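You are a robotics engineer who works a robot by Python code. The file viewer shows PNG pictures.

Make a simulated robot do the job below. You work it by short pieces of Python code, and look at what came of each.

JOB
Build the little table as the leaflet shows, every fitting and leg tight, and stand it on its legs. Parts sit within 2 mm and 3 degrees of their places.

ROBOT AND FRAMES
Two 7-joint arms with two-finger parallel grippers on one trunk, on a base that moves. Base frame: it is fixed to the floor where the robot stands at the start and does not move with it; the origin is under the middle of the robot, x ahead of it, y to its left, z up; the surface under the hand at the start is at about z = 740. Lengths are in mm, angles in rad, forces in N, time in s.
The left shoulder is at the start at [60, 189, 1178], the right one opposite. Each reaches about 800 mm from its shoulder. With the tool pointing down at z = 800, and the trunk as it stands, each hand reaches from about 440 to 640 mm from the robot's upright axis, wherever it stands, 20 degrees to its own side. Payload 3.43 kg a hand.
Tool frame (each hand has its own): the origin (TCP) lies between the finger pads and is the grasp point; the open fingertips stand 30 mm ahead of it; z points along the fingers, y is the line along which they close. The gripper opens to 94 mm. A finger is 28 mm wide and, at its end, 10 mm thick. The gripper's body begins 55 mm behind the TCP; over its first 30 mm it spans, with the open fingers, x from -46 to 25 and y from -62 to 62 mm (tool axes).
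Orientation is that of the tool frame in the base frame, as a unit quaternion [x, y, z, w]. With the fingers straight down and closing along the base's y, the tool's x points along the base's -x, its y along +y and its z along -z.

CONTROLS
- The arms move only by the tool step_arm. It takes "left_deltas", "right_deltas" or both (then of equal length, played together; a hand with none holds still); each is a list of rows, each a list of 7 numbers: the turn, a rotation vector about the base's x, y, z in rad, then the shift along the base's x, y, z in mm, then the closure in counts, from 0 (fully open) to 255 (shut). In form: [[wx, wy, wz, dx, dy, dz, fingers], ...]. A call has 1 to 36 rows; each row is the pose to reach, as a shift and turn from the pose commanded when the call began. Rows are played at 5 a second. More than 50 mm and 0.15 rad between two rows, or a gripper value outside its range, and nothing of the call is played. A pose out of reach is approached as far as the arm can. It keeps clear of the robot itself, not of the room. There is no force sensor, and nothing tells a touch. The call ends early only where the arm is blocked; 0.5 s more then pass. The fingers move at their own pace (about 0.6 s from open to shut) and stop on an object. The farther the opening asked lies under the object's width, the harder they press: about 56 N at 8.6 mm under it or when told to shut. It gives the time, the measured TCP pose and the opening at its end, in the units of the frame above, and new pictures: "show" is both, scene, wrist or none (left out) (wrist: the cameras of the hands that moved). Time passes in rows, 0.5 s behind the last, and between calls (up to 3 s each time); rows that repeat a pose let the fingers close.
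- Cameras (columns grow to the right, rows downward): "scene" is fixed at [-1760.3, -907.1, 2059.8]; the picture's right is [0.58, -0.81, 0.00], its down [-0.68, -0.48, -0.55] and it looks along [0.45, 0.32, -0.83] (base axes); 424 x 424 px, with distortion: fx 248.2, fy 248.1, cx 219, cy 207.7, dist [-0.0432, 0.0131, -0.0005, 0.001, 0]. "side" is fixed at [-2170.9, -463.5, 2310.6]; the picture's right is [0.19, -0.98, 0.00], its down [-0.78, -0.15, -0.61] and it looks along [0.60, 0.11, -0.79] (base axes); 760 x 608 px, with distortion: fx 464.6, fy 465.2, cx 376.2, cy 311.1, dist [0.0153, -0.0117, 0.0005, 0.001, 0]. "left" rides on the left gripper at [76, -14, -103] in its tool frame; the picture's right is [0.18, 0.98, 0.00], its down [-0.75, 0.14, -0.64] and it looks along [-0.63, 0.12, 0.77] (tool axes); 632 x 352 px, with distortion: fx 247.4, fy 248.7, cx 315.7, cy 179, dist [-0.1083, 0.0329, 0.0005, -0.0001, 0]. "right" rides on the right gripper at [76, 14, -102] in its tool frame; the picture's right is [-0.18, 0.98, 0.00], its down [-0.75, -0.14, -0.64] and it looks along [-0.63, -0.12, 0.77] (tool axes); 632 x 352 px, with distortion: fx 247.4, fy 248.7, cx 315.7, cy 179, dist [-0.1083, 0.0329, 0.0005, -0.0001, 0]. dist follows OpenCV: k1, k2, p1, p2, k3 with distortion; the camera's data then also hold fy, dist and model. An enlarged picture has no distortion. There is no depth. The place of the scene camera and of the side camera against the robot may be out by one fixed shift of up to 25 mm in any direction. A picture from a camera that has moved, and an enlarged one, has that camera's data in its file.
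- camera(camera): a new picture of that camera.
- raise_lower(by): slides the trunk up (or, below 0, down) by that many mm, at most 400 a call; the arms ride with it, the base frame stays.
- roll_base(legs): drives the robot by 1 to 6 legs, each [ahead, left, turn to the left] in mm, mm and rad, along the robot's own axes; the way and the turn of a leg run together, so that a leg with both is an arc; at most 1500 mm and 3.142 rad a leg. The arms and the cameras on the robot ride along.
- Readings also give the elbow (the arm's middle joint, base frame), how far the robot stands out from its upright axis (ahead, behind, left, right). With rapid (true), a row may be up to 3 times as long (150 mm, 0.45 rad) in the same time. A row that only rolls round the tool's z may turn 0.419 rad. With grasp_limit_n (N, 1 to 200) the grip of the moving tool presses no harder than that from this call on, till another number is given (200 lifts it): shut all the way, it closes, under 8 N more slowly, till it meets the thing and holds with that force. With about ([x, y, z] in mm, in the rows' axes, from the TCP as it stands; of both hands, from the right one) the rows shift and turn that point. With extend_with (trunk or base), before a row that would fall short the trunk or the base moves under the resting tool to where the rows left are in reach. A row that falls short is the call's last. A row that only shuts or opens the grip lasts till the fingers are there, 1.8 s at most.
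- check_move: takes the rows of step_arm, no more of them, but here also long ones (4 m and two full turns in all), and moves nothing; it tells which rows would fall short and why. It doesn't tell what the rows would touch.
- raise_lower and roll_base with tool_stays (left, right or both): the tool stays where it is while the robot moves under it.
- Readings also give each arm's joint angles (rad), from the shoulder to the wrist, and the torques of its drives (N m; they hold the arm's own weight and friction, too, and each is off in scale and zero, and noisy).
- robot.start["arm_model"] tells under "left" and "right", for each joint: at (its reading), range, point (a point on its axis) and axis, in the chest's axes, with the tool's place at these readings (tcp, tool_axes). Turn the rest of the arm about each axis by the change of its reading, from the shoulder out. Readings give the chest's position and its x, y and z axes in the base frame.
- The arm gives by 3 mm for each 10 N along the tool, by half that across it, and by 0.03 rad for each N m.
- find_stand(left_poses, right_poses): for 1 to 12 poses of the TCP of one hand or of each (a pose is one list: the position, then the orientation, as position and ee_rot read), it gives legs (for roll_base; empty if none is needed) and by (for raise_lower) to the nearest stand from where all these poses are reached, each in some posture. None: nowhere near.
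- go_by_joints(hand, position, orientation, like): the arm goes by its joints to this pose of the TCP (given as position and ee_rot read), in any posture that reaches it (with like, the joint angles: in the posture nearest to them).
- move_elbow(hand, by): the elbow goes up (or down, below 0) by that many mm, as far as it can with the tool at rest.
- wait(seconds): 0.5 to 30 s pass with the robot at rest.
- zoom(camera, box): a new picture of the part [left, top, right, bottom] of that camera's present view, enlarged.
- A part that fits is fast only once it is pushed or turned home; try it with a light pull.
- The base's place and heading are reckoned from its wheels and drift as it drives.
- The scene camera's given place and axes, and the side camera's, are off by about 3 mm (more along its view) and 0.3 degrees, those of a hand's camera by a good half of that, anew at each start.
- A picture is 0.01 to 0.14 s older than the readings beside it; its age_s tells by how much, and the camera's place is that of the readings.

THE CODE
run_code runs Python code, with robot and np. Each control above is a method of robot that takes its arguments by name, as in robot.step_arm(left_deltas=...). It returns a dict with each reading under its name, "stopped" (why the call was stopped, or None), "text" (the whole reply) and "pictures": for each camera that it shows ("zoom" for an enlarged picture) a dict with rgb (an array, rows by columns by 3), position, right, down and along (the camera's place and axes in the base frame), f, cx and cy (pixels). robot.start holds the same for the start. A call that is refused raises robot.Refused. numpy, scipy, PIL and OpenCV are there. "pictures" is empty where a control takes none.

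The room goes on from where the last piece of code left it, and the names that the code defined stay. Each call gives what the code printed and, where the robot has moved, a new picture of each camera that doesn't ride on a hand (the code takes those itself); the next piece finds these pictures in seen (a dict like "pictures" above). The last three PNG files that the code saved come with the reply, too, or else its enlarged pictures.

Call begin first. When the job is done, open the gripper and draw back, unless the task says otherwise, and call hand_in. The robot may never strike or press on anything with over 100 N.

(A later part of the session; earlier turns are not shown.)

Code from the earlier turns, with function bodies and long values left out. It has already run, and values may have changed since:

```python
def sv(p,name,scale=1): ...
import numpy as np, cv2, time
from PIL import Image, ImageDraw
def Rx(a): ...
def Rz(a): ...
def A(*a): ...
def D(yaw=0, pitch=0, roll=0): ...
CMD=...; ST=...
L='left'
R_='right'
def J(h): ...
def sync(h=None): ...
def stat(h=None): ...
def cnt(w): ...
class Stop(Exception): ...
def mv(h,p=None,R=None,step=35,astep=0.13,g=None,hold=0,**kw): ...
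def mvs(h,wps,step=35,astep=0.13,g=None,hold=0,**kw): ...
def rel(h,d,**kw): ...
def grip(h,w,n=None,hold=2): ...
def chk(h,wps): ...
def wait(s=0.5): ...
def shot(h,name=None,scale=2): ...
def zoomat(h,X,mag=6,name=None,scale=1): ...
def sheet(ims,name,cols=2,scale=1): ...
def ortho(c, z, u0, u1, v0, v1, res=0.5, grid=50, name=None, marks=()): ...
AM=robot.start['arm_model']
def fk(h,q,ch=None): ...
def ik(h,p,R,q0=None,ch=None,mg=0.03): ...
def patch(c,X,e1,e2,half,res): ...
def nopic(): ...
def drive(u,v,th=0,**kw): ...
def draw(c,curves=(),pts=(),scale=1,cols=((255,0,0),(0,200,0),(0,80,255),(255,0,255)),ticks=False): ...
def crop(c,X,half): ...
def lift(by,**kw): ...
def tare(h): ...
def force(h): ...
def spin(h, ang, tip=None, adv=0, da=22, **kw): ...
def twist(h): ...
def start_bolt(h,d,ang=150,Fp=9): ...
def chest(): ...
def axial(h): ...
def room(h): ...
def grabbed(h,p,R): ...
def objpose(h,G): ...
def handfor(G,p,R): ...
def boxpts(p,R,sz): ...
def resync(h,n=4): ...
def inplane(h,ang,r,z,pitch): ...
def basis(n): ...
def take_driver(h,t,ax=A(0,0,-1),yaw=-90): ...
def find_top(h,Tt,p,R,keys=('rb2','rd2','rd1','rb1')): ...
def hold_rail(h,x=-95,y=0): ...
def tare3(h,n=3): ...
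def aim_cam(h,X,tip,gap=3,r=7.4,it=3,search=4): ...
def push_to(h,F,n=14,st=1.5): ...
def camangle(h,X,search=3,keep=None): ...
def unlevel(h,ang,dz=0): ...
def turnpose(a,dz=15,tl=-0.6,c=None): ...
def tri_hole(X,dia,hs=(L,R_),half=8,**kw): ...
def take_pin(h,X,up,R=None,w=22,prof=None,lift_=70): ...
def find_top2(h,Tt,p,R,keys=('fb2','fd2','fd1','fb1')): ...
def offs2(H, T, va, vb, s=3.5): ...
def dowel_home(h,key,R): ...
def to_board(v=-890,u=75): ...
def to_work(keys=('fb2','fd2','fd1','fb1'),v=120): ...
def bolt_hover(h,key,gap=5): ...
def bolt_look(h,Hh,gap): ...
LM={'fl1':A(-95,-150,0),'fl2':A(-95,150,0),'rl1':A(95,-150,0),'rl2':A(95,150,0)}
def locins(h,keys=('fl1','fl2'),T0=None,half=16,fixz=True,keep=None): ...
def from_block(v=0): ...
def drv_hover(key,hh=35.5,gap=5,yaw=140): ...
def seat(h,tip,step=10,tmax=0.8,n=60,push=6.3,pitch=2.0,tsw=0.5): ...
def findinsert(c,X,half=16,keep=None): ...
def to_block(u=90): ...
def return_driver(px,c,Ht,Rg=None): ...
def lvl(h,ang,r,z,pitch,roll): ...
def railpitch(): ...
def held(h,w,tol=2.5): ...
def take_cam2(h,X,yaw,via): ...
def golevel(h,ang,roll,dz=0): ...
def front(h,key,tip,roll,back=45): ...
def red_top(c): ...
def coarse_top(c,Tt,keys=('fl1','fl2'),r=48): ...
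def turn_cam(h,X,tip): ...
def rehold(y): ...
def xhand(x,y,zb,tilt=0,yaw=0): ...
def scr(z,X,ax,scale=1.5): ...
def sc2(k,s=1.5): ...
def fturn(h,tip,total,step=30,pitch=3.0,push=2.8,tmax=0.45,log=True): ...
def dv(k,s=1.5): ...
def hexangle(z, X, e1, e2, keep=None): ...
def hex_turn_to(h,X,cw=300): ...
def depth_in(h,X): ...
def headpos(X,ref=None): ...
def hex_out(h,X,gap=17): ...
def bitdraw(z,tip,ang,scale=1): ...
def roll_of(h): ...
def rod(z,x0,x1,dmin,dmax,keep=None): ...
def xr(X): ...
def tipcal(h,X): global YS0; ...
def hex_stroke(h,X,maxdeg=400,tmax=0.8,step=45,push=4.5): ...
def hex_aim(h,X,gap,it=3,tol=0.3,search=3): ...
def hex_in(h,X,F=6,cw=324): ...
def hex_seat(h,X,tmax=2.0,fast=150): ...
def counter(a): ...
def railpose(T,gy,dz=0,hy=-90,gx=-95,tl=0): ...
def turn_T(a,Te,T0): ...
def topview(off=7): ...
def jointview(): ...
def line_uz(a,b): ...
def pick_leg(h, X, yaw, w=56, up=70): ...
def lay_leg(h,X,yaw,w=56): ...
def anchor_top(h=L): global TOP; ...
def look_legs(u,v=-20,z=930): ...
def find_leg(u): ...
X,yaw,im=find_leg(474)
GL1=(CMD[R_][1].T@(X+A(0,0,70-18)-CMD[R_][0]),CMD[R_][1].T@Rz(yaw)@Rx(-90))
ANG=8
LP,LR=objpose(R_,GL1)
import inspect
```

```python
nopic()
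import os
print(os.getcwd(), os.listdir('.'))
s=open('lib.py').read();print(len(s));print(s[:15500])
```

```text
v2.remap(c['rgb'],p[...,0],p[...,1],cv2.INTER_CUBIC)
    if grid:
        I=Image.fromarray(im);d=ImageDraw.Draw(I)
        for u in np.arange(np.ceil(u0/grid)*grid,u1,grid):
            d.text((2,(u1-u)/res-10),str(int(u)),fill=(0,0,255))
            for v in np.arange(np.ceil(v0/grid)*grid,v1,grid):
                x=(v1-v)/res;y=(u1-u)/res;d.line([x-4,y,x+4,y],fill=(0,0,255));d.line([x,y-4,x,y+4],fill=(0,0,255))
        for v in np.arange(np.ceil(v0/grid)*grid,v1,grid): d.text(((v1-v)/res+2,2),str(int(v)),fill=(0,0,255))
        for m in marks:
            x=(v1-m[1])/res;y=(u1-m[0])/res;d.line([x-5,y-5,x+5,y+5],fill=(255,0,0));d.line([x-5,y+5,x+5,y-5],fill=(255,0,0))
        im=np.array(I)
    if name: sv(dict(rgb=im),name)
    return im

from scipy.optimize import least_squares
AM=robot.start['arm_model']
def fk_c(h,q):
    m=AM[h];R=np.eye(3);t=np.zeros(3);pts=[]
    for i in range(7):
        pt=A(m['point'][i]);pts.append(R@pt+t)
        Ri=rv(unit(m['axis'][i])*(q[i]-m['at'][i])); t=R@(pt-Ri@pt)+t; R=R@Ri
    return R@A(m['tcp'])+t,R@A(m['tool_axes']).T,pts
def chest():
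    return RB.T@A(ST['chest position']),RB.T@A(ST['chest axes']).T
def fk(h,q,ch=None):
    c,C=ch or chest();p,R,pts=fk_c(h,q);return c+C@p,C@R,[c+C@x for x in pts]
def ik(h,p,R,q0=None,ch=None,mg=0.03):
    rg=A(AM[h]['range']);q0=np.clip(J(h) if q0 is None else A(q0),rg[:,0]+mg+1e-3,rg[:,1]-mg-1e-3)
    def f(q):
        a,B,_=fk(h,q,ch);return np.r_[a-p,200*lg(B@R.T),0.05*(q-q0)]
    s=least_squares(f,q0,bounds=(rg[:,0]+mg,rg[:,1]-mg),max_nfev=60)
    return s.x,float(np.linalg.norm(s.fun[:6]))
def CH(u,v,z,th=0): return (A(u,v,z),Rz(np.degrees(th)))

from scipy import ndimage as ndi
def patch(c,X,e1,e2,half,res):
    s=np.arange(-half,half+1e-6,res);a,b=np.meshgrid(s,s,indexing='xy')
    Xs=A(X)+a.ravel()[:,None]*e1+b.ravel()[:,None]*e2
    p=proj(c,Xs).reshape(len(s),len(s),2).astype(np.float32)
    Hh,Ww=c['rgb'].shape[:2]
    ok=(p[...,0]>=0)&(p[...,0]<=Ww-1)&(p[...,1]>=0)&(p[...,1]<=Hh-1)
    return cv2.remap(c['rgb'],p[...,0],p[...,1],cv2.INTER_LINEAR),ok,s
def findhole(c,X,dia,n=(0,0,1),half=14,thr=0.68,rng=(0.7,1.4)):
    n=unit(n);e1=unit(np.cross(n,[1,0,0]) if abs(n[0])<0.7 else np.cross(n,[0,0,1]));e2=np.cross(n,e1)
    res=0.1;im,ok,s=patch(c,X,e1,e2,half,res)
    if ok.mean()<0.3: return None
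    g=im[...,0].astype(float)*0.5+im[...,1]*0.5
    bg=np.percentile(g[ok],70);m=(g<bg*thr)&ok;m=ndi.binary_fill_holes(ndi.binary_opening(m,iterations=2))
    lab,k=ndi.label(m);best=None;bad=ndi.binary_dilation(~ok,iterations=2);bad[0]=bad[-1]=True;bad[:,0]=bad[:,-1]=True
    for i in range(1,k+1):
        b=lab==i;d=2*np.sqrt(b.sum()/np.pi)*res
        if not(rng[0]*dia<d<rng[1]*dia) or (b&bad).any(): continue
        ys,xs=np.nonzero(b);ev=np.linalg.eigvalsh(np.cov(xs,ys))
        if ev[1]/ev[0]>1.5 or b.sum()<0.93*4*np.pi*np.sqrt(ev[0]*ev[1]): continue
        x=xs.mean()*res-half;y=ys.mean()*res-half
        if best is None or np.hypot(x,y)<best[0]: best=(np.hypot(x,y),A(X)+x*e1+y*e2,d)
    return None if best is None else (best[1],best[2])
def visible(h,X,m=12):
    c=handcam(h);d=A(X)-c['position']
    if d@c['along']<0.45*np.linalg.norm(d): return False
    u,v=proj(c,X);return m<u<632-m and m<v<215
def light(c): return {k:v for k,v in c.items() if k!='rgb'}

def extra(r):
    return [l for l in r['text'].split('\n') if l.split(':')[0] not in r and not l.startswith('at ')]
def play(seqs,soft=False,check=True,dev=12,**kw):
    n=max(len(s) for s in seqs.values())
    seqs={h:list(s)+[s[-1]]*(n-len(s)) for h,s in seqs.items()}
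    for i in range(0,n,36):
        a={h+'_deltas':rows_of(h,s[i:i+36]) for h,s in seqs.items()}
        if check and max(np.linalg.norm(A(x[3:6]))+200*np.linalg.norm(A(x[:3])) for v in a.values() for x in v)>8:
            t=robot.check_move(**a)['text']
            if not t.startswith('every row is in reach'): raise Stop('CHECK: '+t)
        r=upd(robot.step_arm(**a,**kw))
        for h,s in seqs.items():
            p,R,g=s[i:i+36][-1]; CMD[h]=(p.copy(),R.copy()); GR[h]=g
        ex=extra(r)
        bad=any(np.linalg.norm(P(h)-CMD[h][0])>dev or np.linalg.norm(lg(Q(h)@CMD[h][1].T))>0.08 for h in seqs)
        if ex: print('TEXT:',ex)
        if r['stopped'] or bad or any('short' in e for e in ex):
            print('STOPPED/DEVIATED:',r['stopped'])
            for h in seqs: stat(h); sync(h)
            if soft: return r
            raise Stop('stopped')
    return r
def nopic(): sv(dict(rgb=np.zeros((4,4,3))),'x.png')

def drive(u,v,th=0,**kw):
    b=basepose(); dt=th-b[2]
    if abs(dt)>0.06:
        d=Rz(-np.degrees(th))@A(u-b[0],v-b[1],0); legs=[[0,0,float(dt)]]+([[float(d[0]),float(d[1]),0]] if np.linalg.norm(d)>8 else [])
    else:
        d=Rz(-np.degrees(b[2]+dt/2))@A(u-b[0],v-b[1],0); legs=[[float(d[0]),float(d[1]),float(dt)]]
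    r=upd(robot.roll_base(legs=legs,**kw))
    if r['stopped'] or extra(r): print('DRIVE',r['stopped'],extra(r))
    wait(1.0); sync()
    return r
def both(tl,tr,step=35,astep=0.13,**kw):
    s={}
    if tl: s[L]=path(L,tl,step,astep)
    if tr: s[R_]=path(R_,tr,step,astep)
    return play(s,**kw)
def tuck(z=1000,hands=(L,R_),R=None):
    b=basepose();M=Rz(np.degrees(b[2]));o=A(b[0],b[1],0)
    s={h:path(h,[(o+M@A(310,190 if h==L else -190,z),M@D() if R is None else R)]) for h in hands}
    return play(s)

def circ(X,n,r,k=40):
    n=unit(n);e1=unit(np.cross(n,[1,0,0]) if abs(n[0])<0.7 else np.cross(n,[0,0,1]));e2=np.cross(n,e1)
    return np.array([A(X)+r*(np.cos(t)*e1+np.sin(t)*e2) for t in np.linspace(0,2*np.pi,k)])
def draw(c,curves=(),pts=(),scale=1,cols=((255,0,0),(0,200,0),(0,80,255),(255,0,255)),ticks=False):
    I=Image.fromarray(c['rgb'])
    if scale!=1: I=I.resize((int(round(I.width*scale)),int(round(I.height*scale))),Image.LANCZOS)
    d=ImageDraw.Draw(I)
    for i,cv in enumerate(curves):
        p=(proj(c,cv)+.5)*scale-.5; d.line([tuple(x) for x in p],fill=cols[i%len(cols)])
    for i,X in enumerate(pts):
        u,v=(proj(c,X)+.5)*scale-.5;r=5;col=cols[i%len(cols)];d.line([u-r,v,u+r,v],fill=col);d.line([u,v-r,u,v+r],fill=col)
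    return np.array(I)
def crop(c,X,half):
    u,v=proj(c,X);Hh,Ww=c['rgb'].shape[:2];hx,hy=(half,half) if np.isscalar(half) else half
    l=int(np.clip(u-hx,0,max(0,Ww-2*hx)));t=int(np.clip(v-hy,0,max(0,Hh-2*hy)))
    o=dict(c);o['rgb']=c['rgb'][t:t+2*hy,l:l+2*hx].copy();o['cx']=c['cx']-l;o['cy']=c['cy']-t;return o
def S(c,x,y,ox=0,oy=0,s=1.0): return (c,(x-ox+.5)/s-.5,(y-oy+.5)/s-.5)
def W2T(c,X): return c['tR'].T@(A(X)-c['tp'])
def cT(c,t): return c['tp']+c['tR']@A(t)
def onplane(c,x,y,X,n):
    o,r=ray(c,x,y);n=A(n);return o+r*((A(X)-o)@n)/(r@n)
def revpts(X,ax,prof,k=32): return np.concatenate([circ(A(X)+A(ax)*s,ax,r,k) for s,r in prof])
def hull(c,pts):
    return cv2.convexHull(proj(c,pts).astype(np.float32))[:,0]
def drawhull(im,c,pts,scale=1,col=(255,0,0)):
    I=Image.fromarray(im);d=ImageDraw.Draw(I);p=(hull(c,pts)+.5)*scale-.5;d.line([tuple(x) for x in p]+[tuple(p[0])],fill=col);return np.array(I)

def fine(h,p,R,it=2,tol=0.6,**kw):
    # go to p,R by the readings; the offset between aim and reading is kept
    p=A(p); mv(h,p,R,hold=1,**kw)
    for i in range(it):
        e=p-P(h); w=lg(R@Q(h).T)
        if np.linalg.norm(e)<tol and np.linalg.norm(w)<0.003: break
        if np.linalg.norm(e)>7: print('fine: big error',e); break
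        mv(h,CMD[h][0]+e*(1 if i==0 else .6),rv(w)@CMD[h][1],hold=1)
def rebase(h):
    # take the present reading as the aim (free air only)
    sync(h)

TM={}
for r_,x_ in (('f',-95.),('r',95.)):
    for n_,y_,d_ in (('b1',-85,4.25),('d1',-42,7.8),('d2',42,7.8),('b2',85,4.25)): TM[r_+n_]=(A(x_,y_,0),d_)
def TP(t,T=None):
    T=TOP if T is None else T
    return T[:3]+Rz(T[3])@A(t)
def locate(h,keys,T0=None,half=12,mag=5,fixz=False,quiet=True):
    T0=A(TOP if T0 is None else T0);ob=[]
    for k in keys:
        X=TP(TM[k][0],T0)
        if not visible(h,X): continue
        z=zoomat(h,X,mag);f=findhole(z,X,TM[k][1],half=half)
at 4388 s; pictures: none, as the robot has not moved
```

```python
nopic()
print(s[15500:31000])
```

```text
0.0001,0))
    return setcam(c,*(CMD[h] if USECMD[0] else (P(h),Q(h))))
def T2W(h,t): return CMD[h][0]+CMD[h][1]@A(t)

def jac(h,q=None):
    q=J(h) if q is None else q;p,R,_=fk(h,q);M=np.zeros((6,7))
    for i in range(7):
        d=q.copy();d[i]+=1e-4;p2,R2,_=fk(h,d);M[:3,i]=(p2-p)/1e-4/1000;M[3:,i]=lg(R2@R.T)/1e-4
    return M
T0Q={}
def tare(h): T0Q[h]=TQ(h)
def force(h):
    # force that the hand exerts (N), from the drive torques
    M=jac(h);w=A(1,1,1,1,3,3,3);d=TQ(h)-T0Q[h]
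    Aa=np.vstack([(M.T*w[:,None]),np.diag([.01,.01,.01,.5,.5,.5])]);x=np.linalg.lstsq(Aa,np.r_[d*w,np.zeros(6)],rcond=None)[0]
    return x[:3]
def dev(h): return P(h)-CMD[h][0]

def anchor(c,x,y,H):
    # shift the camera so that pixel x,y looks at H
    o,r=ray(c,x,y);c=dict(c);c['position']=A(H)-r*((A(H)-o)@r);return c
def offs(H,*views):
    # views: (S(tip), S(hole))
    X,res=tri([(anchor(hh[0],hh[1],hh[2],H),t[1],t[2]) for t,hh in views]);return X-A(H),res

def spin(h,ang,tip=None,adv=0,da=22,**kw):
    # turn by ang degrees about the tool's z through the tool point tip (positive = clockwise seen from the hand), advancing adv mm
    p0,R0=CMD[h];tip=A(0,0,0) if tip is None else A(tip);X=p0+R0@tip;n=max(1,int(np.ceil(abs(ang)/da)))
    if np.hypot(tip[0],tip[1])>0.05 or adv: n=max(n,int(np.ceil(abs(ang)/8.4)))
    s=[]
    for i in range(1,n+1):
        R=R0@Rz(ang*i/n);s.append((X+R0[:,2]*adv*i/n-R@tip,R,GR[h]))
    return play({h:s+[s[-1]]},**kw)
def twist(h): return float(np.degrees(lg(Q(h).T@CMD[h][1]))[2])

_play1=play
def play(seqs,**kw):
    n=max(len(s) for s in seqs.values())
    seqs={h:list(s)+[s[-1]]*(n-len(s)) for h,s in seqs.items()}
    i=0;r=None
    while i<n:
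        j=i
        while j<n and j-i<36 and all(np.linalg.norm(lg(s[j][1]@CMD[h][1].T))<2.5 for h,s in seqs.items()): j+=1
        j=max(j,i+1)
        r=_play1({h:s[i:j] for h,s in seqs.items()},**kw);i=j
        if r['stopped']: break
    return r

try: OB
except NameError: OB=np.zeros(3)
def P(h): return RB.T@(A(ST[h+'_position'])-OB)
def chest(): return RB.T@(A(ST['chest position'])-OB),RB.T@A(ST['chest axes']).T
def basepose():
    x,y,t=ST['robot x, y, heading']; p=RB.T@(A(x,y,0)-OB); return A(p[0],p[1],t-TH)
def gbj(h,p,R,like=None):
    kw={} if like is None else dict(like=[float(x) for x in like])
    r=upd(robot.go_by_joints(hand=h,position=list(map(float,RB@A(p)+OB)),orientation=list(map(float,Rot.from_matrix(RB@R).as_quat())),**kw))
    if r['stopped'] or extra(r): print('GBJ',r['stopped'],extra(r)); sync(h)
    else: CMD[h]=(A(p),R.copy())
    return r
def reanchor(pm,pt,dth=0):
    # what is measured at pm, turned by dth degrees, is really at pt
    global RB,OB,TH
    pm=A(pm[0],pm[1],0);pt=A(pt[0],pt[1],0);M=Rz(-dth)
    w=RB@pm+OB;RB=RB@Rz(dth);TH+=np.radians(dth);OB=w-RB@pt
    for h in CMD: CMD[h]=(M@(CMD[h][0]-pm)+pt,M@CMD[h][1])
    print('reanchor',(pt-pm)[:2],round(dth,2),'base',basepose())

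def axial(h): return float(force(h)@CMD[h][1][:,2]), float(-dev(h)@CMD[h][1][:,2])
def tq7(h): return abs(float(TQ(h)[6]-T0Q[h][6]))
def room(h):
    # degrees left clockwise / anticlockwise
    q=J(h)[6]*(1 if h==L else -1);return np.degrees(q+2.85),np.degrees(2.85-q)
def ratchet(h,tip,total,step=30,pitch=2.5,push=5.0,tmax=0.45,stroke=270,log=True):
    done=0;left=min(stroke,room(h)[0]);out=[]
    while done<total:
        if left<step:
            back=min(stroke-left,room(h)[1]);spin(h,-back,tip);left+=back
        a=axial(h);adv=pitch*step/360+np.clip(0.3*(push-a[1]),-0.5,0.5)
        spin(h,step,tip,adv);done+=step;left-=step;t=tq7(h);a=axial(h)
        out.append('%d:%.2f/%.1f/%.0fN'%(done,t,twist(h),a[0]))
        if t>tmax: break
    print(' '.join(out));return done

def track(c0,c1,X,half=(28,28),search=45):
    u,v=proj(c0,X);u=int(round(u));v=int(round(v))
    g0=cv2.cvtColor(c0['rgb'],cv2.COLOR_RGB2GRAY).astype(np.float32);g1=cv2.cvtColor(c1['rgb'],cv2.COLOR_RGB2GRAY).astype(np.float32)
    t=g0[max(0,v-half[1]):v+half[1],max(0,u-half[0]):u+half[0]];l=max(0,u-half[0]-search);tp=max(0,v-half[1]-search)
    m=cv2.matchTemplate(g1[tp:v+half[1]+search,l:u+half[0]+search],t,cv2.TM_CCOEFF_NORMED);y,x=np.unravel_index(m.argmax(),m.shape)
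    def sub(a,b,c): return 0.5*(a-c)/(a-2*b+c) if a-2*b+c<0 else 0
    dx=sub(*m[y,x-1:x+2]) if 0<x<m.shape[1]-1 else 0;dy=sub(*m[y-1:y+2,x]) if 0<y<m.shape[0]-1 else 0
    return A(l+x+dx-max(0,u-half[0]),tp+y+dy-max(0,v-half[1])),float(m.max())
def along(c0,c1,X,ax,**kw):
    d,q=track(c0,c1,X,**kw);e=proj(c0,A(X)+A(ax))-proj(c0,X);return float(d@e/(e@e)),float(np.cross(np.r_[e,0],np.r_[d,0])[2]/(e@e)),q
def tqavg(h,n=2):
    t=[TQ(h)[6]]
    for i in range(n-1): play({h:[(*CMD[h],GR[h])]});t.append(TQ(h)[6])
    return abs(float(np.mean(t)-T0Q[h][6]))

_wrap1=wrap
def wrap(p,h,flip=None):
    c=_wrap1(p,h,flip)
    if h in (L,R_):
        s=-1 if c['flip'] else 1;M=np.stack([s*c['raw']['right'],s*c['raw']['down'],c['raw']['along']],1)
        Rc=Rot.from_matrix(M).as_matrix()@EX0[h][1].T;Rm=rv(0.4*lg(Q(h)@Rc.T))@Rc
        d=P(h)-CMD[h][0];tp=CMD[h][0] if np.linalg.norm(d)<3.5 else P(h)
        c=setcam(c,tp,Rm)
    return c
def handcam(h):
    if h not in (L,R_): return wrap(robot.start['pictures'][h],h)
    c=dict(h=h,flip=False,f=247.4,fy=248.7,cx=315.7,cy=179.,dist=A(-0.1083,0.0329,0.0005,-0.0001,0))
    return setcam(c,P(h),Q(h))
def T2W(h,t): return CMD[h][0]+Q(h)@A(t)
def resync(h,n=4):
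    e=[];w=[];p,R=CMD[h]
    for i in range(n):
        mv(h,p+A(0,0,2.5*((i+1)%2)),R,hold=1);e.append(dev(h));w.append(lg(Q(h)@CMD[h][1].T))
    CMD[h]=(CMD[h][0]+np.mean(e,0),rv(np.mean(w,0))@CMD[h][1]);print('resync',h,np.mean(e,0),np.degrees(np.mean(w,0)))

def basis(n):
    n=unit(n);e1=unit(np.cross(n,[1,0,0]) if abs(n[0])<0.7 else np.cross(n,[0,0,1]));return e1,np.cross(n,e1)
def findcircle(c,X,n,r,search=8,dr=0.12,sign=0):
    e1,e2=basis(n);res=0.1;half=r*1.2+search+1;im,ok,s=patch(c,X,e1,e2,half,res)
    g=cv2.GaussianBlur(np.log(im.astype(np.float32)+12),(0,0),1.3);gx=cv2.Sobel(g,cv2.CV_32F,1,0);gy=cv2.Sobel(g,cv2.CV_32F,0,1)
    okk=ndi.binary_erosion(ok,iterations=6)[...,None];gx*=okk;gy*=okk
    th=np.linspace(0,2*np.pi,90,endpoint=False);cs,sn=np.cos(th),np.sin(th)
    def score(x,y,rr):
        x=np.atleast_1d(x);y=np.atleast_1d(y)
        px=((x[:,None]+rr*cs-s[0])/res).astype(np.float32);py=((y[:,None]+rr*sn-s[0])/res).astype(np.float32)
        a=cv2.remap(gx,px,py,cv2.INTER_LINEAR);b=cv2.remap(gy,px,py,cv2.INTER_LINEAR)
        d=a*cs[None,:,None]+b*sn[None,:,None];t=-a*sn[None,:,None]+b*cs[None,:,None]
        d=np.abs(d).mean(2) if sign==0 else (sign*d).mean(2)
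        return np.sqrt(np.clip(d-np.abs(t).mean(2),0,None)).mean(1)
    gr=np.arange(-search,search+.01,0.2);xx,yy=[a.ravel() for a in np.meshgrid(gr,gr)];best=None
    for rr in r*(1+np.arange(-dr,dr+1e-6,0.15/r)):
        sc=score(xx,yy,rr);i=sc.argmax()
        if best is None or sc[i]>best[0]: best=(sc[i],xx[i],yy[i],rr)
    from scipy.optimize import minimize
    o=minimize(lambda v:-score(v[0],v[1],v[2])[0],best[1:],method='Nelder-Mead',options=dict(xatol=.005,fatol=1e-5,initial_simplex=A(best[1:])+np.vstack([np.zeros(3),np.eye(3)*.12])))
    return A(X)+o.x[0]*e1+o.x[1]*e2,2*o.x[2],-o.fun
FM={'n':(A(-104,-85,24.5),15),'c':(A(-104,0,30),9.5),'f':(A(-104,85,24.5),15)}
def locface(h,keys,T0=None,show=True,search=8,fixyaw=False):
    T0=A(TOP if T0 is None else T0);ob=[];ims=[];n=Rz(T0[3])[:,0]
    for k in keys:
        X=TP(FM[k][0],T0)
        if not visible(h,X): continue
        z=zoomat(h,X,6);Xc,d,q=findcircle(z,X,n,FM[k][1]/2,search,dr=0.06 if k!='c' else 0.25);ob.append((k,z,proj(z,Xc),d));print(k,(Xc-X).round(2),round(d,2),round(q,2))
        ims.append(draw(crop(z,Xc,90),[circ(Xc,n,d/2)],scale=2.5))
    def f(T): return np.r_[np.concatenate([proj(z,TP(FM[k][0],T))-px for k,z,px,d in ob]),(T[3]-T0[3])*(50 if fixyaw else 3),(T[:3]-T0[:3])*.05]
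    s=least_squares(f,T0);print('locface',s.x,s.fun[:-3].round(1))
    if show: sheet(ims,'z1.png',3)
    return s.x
at 4388 s; pictures: none, as the robot has not moved
```

```python
nopic()
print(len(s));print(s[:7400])
```

```text
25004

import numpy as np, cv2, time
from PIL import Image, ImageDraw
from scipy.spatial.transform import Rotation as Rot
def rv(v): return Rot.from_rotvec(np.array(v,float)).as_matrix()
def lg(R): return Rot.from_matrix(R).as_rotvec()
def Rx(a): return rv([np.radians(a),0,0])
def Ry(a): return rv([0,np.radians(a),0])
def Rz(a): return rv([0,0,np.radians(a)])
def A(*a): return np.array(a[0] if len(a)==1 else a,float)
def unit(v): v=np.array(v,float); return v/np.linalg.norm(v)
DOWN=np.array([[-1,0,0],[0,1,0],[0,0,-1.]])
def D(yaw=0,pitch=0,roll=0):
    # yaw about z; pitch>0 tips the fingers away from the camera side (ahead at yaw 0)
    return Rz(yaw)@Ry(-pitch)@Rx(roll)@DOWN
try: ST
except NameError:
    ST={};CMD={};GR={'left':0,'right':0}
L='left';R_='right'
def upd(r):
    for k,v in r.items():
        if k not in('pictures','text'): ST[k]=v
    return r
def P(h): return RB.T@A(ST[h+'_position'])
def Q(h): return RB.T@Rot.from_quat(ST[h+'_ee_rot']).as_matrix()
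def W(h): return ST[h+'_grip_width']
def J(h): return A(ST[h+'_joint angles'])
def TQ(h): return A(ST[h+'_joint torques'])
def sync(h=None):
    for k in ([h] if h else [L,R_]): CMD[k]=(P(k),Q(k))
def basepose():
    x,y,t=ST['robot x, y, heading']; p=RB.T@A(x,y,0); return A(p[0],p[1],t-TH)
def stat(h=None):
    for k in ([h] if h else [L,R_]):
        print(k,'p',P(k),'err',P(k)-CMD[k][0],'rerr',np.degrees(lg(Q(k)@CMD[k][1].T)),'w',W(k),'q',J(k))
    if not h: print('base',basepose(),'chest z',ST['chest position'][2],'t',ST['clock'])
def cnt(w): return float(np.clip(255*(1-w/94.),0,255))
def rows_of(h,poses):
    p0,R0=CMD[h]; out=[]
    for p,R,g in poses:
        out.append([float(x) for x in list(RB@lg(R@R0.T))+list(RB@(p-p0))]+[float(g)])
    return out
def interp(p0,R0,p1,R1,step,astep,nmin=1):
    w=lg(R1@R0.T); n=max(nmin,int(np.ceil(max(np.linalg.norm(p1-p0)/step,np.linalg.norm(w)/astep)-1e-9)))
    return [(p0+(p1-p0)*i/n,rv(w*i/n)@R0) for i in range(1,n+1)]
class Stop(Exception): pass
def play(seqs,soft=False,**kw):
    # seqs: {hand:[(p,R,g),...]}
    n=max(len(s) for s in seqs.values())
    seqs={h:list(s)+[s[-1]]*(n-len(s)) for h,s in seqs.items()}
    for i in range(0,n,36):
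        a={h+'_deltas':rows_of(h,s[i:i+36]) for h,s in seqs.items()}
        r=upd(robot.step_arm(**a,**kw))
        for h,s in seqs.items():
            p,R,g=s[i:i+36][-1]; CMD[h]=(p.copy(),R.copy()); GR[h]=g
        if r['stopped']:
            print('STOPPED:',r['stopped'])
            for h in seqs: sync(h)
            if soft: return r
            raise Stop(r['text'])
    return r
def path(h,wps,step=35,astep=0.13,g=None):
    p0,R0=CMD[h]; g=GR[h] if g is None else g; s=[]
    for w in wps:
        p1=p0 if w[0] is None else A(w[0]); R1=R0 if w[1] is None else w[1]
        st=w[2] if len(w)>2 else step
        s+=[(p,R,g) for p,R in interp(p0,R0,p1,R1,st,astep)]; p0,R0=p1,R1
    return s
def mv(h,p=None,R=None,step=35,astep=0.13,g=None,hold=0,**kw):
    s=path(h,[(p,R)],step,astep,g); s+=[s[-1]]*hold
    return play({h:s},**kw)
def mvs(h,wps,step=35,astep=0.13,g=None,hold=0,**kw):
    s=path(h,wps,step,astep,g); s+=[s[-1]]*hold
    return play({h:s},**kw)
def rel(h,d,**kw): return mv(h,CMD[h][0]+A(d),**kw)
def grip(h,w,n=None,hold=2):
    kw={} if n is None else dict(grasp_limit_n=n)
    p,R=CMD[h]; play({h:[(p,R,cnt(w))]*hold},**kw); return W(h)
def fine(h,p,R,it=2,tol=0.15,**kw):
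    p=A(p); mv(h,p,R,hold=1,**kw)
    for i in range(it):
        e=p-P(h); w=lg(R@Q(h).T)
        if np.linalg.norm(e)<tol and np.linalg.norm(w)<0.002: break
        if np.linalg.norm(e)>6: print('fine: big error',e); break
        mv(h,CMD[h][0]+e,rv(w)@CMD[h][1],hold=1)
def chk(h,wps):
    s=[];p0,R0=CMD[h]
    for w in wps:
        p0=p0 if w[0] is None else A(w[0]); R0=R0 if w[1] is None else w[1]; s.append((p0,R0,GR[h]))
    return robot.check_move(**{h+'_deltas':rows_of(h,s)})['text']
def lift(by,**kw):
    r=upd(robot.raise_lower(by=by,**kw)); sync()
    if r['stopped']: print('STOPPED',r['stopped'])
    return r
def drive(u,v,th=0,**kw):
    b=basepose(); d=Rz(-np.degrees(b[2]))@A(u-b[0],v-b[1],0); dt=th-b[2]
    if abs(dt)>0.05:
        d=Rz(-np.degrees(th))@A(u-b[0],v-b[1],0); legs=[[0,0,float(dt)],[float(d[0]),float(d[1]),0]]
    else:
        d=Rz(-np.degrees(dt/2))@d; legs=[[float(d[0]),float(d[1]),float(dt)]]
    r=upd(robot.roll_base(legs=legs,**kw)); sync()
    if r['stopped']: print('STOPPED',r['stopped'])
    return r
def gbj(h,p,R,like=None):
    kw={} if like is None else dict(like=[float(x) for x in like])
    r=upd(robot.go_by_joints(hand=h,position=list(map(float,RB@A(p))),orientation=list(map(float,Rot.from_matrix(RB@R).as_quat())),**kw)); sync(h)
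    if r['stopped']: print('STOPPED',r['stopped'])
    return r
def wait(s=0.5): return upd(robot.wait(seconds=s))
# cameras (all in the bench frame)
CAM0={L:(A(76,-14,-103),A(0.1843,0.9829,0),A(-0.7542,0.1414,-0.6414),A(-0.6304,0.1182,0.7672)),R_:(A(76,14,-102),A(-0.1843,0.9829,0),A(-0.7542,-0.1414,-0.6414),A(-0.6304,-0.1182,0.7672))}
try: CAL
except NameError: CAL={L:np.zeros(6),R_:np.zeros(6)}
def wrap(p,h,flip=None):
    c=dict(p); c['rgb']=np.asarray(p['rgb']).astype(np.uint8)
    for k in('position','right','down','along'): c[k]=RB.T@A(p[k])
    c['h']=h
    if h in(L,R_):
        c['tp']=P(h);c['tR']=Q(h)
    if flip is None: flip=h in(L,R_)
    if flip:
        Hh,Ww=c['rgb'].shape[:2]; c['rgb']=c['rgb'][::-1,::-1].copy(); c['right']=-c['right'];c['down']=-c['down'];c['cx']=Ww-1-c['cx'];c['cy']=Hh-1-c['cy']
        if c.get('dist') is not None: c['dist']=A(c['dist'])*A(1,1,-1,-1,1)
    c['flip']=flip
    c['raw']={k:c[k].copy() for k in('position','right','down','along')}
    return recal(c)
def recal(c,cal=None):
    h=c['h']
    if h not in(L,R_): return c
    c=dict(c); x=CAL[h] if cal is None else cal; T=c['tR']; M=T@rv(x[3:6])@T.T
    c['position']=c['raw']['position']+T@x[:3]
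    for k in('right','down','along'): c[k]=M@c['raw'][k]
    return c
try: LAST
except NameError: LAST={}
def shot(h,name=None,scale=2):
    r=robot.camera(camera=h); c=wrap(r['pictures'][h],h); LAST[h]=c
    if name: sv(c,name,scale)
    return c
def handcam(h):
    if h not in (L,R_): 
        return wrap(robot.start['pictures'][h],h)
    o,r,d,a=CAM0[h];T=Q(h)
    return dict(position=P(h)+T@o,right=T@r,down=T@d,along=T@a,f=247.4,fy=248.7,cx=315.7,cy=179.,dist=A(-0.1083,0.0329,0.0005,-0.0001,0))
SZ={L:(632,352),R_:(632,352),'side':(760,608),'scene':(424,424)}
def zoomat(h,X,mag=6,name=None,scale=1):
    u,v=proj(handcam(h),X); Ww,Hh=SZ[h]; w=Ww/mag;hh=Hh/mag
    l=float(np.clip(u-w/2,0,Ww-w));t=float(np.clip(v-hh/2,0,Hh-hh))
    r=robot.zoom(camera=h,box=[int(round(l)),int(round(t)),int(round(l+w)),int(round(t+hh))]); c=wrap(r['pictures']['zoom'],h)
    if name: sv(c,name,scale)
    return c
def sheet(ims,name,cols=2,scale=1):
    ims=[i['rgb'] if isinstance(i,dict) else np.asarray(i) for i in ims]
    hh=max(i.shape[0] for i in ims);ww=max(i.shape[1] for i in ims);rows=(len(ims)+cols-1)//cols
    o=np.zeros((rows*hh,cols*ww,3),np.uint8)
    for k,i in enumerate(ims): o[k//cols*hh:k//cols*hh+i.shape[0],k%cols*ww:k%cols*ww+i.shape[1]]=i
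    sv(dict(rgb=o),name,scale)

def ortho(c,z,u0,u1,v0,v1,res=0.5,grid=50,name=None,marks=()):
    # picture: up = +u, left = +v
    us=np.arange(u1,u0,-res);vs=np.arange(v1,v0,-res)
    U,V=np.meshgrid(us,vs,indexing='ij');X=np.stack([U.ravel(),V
at 4388 s; pictures: none, as the robot has not moved
```

```python
nopic()
i=s.find("def locate(h");j=s.find("def T2W(h,t): return CMD");print(s[i:j][:5000])
print(LM)
```

```text
{'fl1': array([ -95., -150.,    0.]), 'fl2': array([-95., 150.,   0.]), 'rl1': array([  95., -150.,    0.]), 'rl2': array([ 95., 150.,   0.])}
at 4388 s; pictures: none, as the robot has not moved
```

```python
nopic()
cl=shot(L);cr=shot(R_);cs=shot('side')
sv(cl,'z1.png',2);sv(cr,'z2.png',2);sv(cs,'z3.png',1.5)
print(GL1,objpose(R_,GL1))
print(os.listdir('.')[:80])
```

```text
(array([-0.,  0., 25.]), array([[ 0., -0., -1.],
       [-1.,  0., -0.],
       [-0.,  1., -0.]])) (array([606.12,   0.29, 965.  ]), array([[ 0.14,  0.99, -0.  ],
       [-0.99,  0.14, -0.  ],
       [-0.  ,  0.  ,  1.  ]]))
['now.json', '.link', 'r.png', '.new', '.mark', 'EX.pkl', '.shown', 'z3.png', 'z1.png', 'o1.png', 'l.png', 'lib.py', 'printed.txt', 'o2.png', 'pics', 'z2.png', 'x.png']
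at 4388 s; pictures: z1.png, z2.png, z3.png
```

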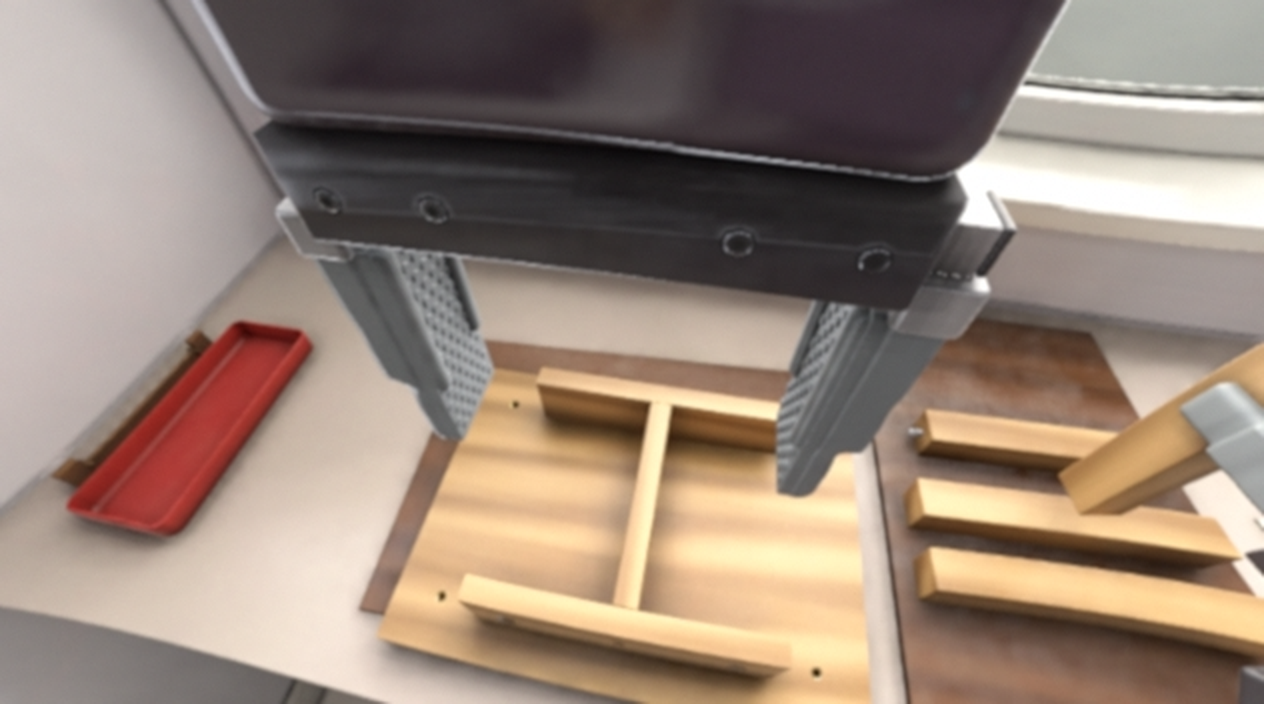

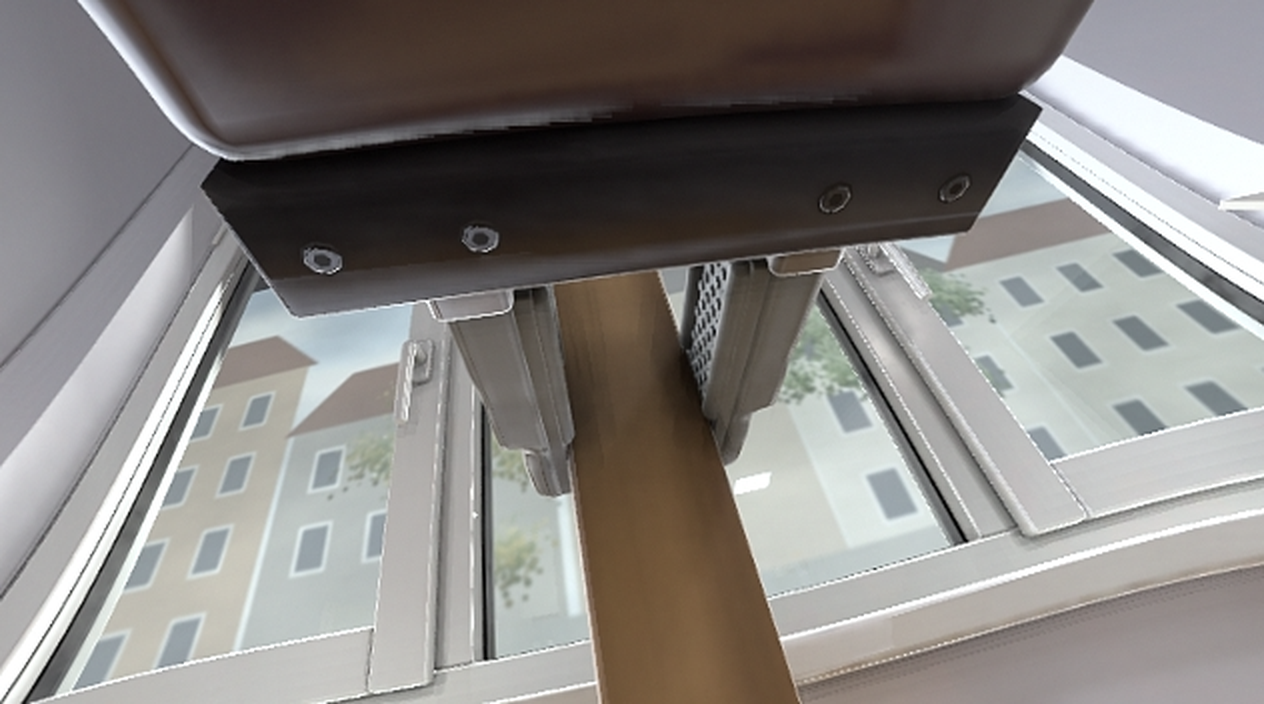

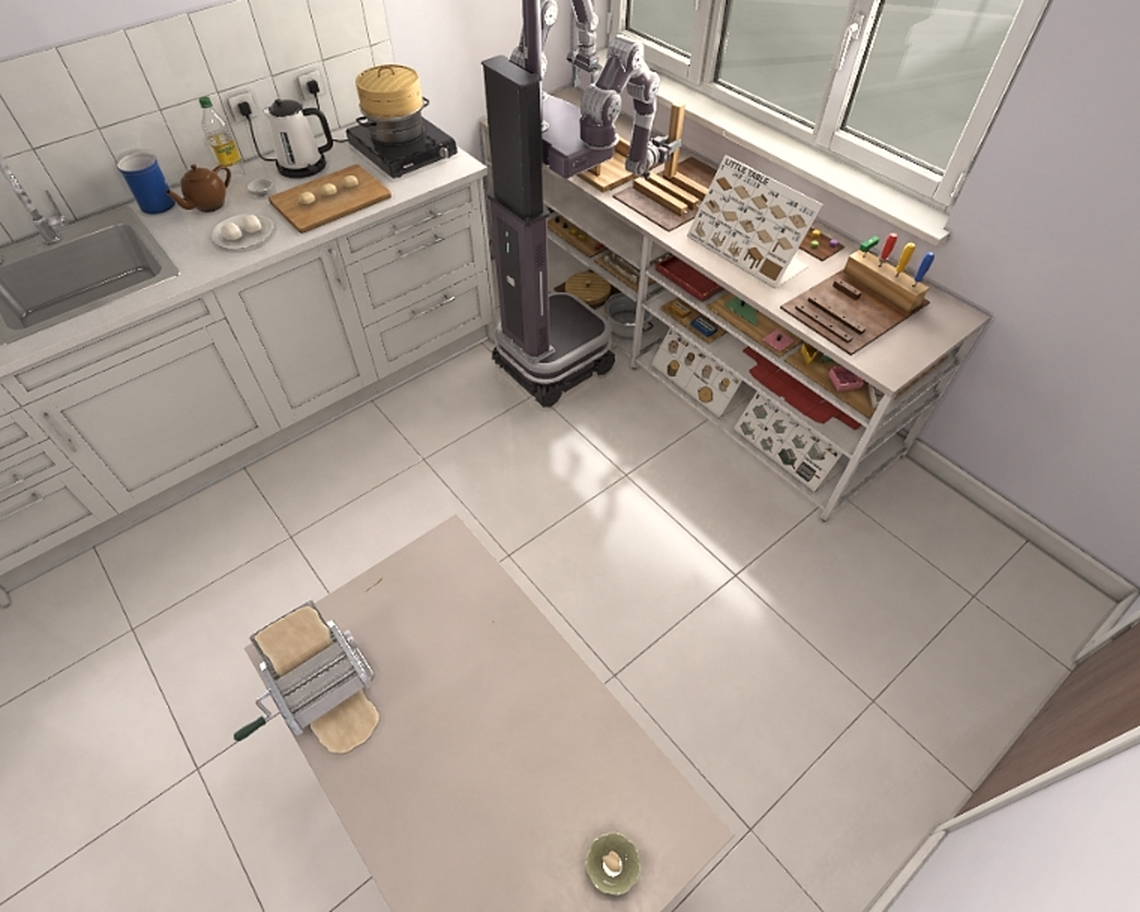

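```python
nopic()
LP,LR=objpose(R_,GL1)
print(fk(L,J(L))[2][1])
print(chk(L,[(A(520,200,1160),D(-40)),(A(LP[0],LP[1],1160),D(-82)),(A(LP[0],LP[1],1050),D(-82))]))
for z in (1160,1100,1050): print(z,ik(L,A(LP[0],LP[1],z),D(-82)))
print(ST.keys())
```

```text
[ 164.98  317.74 1249.07]
left hand would fall short: row 2, 3 (row 2: joint 6 at its end (1 is at the shoulder); short by 105.0 mm and 0.349 rad; the last pose is in reach with the trunk moved by 50.0 mm; with extend_with the robot looks for a place from which the rows are in reach)
1160 (array([-0.63,  0.89, -0.22,  1.4 , -0.  ,  0.93, -0.81]), 32.07129460505126)
1100 (array([-0.63,  1.03, -0.22,  1.33, -0.  ,  0.93, -0.81]), 16.917560529519037)
1050 (array([-0.62,  1.15, -0.22,  1.25, -0.  ,  0.93, -0.81]), 6.659895560618791)
dict_keys(['stopped', 'clock', 'left_position', 'left_ee_rot', 'left_grip_width', 'left_joint angles', 'left_joint torques', 'left_elbow', 'right_position', 'right_ee_rot', 'right_grip_width', 'right_joint angles', 'right_joint torques', 'right_elbow', 'trunk travel left (down, up)', 'robot x, y, heading', 'stands out', 'chest position', 'chest axes', "right joints allow a turn about the tool's z of", "left joints allow a turn about the tool's z of", 'left hand out of reach, approached as far as the arm can', 'stopped in row 2 (left hand)', 'stopped in row 1 (left hand)'])
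at 4388 s; pictures: scene, side
```

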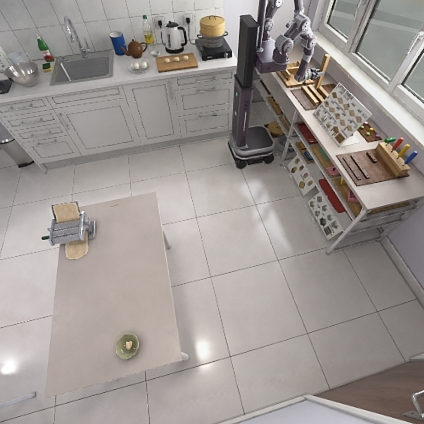

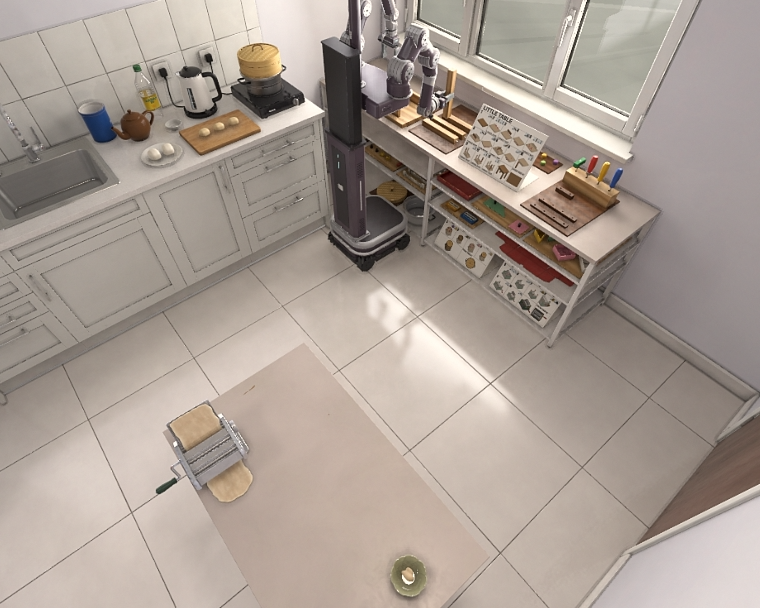

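```python
nopic()
c0,C0=chest();print(c0,ST['trunk travel left (down, up)'])
for r in (300,350,400,450,490,520):
    out=[]
    for dz in (-60,-100,-140,-180,-220,-260,-300):
        q,e=ik(L,A(165+r,318,c0[2]+dz),D(0),[0,.5,0,1.7,0,.6,0]);out.append('%d:%.0f/q6 %.2f'%(dz,e,q[5]))
    print(r,out)
for ang in (15,25,35):
  for r in (360,390,420):
    out=[]
    for dz in (-284,-320,-360,-400):
        p,R=lvl(R_,ang,r,c0[2]+dz,90,0);q,e=ik(R_,p,R);out.append('%d:%.0f/q6 %.2f'%(dz,e,q[5]))
    print(ang,r,p.round(),out)
print(A(AM[R_]['range']))
```

```text
[ 106.82  127.34 1249.  ] [-829.0, 161.0]
300 ['-60:0/q6 0.80', '-100:0/q6 0.66', '-140:0/q6 0.52', '-180:0/q6 0.38', '-220:0/q6 0.26', '-260:0/q6 0.14', '-300:0/q6 0.05']
350 ['-60:0/q6 0.86', '-100:0/q6 0.73', '-140:0/q6 0.60', '-180:0/q6 0.49', '-220:0/q6 0.37', '-260:0/q6 0.28', '-300:0/q6 0.20']
400 ['-60:1/q6 0.93', '-100:0/q6 0.82', '-140:0/q6 0.71', '-180:0/q6 0.60', '-220:0/q6 0.50', '-260:0/q6 0.42', '-300:0/q6 0.34']
450 ['-60:13/q6 0.93', '-100:0/q6 0.93', '-140:0/q6 0.82', '-180:0/q6 0.73', '-220:0/q6 0.64', '-260:0/q6 0.56', '-300:0/q6 0.50']
490 ['-60:24/q6 0.93', '-100:11/q6 0.93', '-140:0/q6 0.93', '-180:0/q6 0.84', '-220:0/q6 0.76', '-260:0/q6 0.69', '-300:0/q6 0.64']
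520 ['-60:33/q6 0.93', '-100:21/q6 0.93', '-140:10/q6 0.93', '-180:1/q6 0.93', '-220:0/q6 0.87', '-260:0/q6 0.80', '-300:0/q6 0.75']
15 360 [513.  33. 849.] ['-284:0/q6 -1.87', '-320:0/q6 -1.87', '-360:0/q6 -1.87', '-400:0/q6 -1.85']
15 390 [542.  41. 849.] ['-284:0/q6 -1.79', '-320:0/q6 -1.80', '-360:0/q6 -1.79', '-400:0/q6 -1.77']
15 420 [571.  49. 849.] ['-284:0/q6 -1.71', '-320:0/q6 -1.72', '-360:0/q6 -1.71', '-400:0/q6 -1.69']
25 360 [492.  92. 849.] ['-284:0/q6 -1.87', '-320:0/q6 -1.87', '-360:0/q6 -1.87', '-400:0/q6 -1.85']
25 390 [519. 105. 849.] ['-284:0/q6 -1.79', '-320:0/q6 -1.80', '-360:0/q6 -1.79', '-400:0/q6 -1.77']
25 420 [546. 118. 849.] ['-284:0/q6 -1.71', '-320:0/q6 -1.72', '-360:0/q6 -1.71', '-400:0/q6 -1.69']
35 360 [460. 147. 849.] ['-284:0/q6 -1.87', '-320:0/q6 -1.87', '-360:0/q6 -1.87', '-400:0/q6 -1.85']
35 390 [485. 164. 849.] ['-284:0/q6 -1.79', '-320:0/q6 -1.79', '-360:0/q6 -1.79', '-400:0/q6 -1.77']
35 420 [509. 181. 849.] ['-284:0/q6 -1.71', '-320:0/q6 -1.72', '-360:0/q6 -1.71', '-400:0/q6 -1.69']
[[-2.25  2.25]
 [-0.31  2.71]
 [-0.45  1.66]
 [ 0.03  2.57]
 [-2.86  2.86]
 [-2.01  0.96]
 [-3.    3.  ]]
at 4388 s; pictures: none, as the robot has not moved
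```

```python
nopic()
lift(80);wait(1);sync()
ANG=22
mv(R_,*lvl(R_,ANG,400,965,90,0),step=20,astep=.06,hold=2);resync(R_);mv(R_,*lvl(R_,ANG,400,965,90,0),hold=2);held(R_,35.5,2.5)
LP,LR=objpose(R_,GL1);print(LP)
mvs(L,[(A(490,260,1175),D(-30)),(A(LP[0],LP[1],1175),D(ANG-90))],g=cnt(70),hold=2);resync(L);mv(L,A(LP[0],LP[1],1160),D(ANG-90),hold=2)
stat();c=shot(L)
sv(dict(rgb=draw(c,[boxpts(LP,LR,(36,36,269))],scale=2)),'z1.png')
```

```text
resync right [-1.54 -0.97 -0.2 ] [ 0.04 -0.17 -0.3 ]
[560.28  98.32 965.  ]
resync left [-0.18  0.15  1.  ] [0.2  0.4  0.02]
left p [ 560.98   98.96 1158.7 ] err [ 0.7   0.65 -1.3 ] rerr [ 0.09 -0.14  0.09] w 70.0 q [-0.5   0.79 -0.1   1.71 -0.    0.74 -0.68]
right p [537.85  87.65 964.5 ] err [ 0.75 -1.3  -0.5 ] rerr [-0.02 -0.11  0.18] w 35.3 q [-0.39  1.19  1.34  0.8  -0.   -1.76 -0.  ]
base [101.9  124.82  -0.  ] chest z 1327.2 t 4401.0
at 4401 s; pictures: scene, side, z1.png
```

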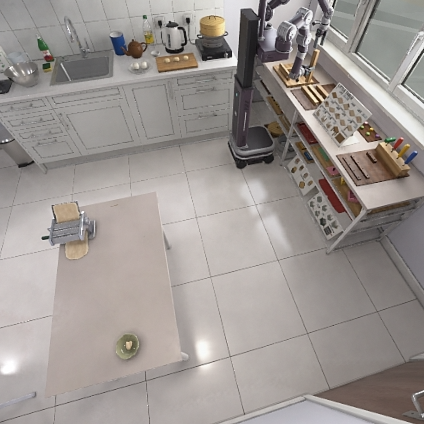

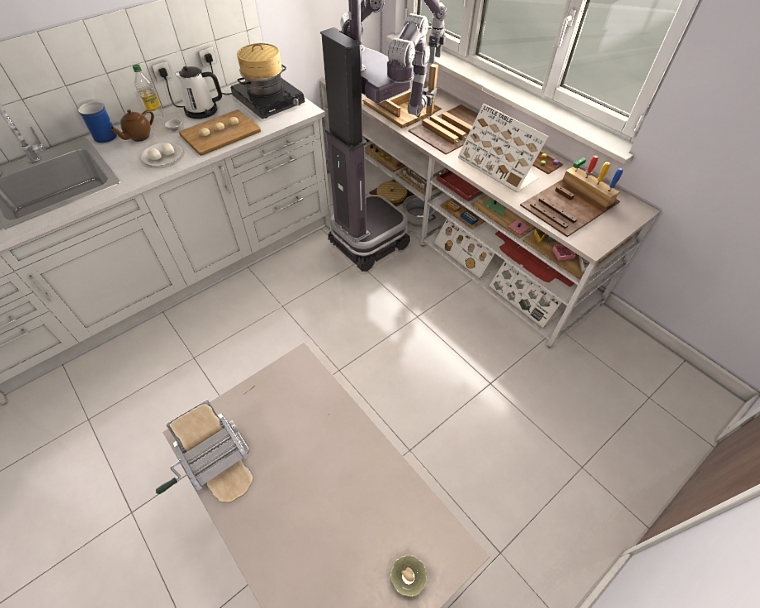

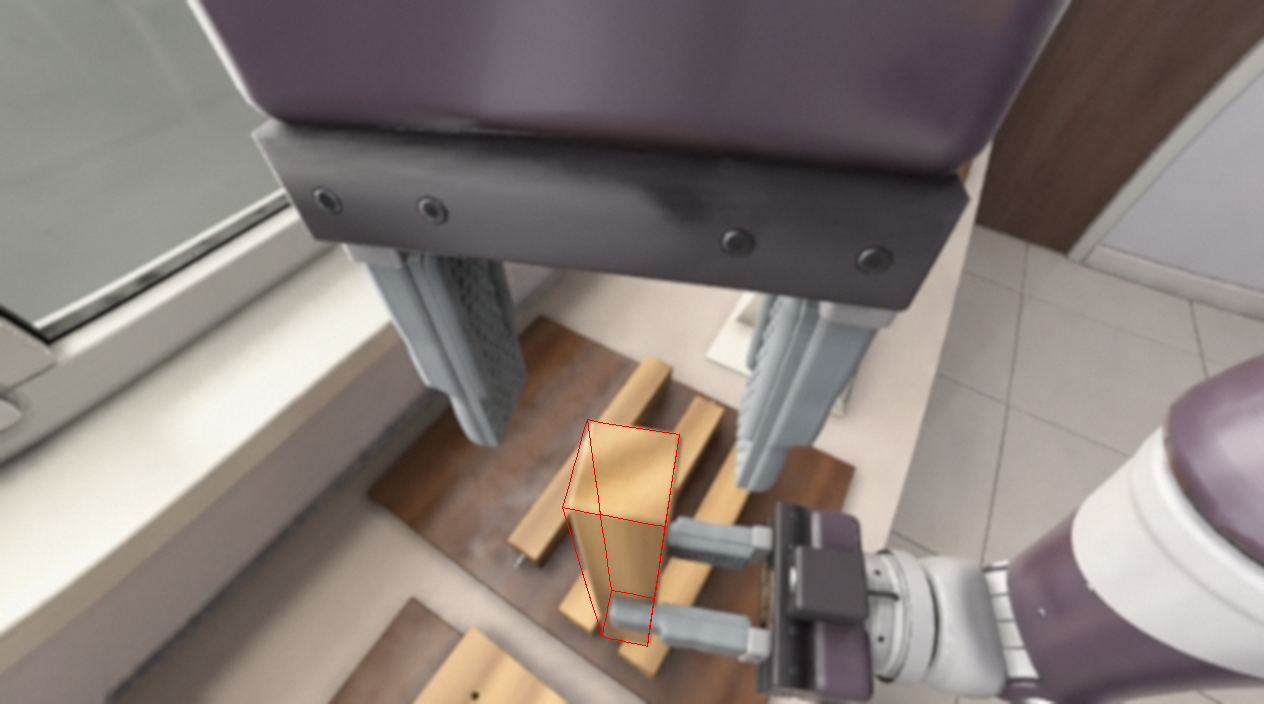

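```python
nopic()
mv(L,A(LP[0],LP[1],1135),hold=2)
Xf=LP+A(0,0,134.5)
z=zoomat(L,Xf,3.2);c=shot(L)
e1=CMD[L][1][:,1];e2=CMD[L][1][:,0]
im,ok,s_=patch(z,Xf,e1,e2,30,0.1)
I=Image.fromarray(im);d=ImageDraw.Draw(I);d.rectangle([120,120,480,480],outline=(255,0,0))
sheet([np.array(I),draw(crop(c,LP+A(0,0,60),(100,100)),[boxpts(LP,LR,(36,36,269))],scale=3)],'z1.png')
```

```text
at 4402 s; pictures: scene, side, z1.png
```

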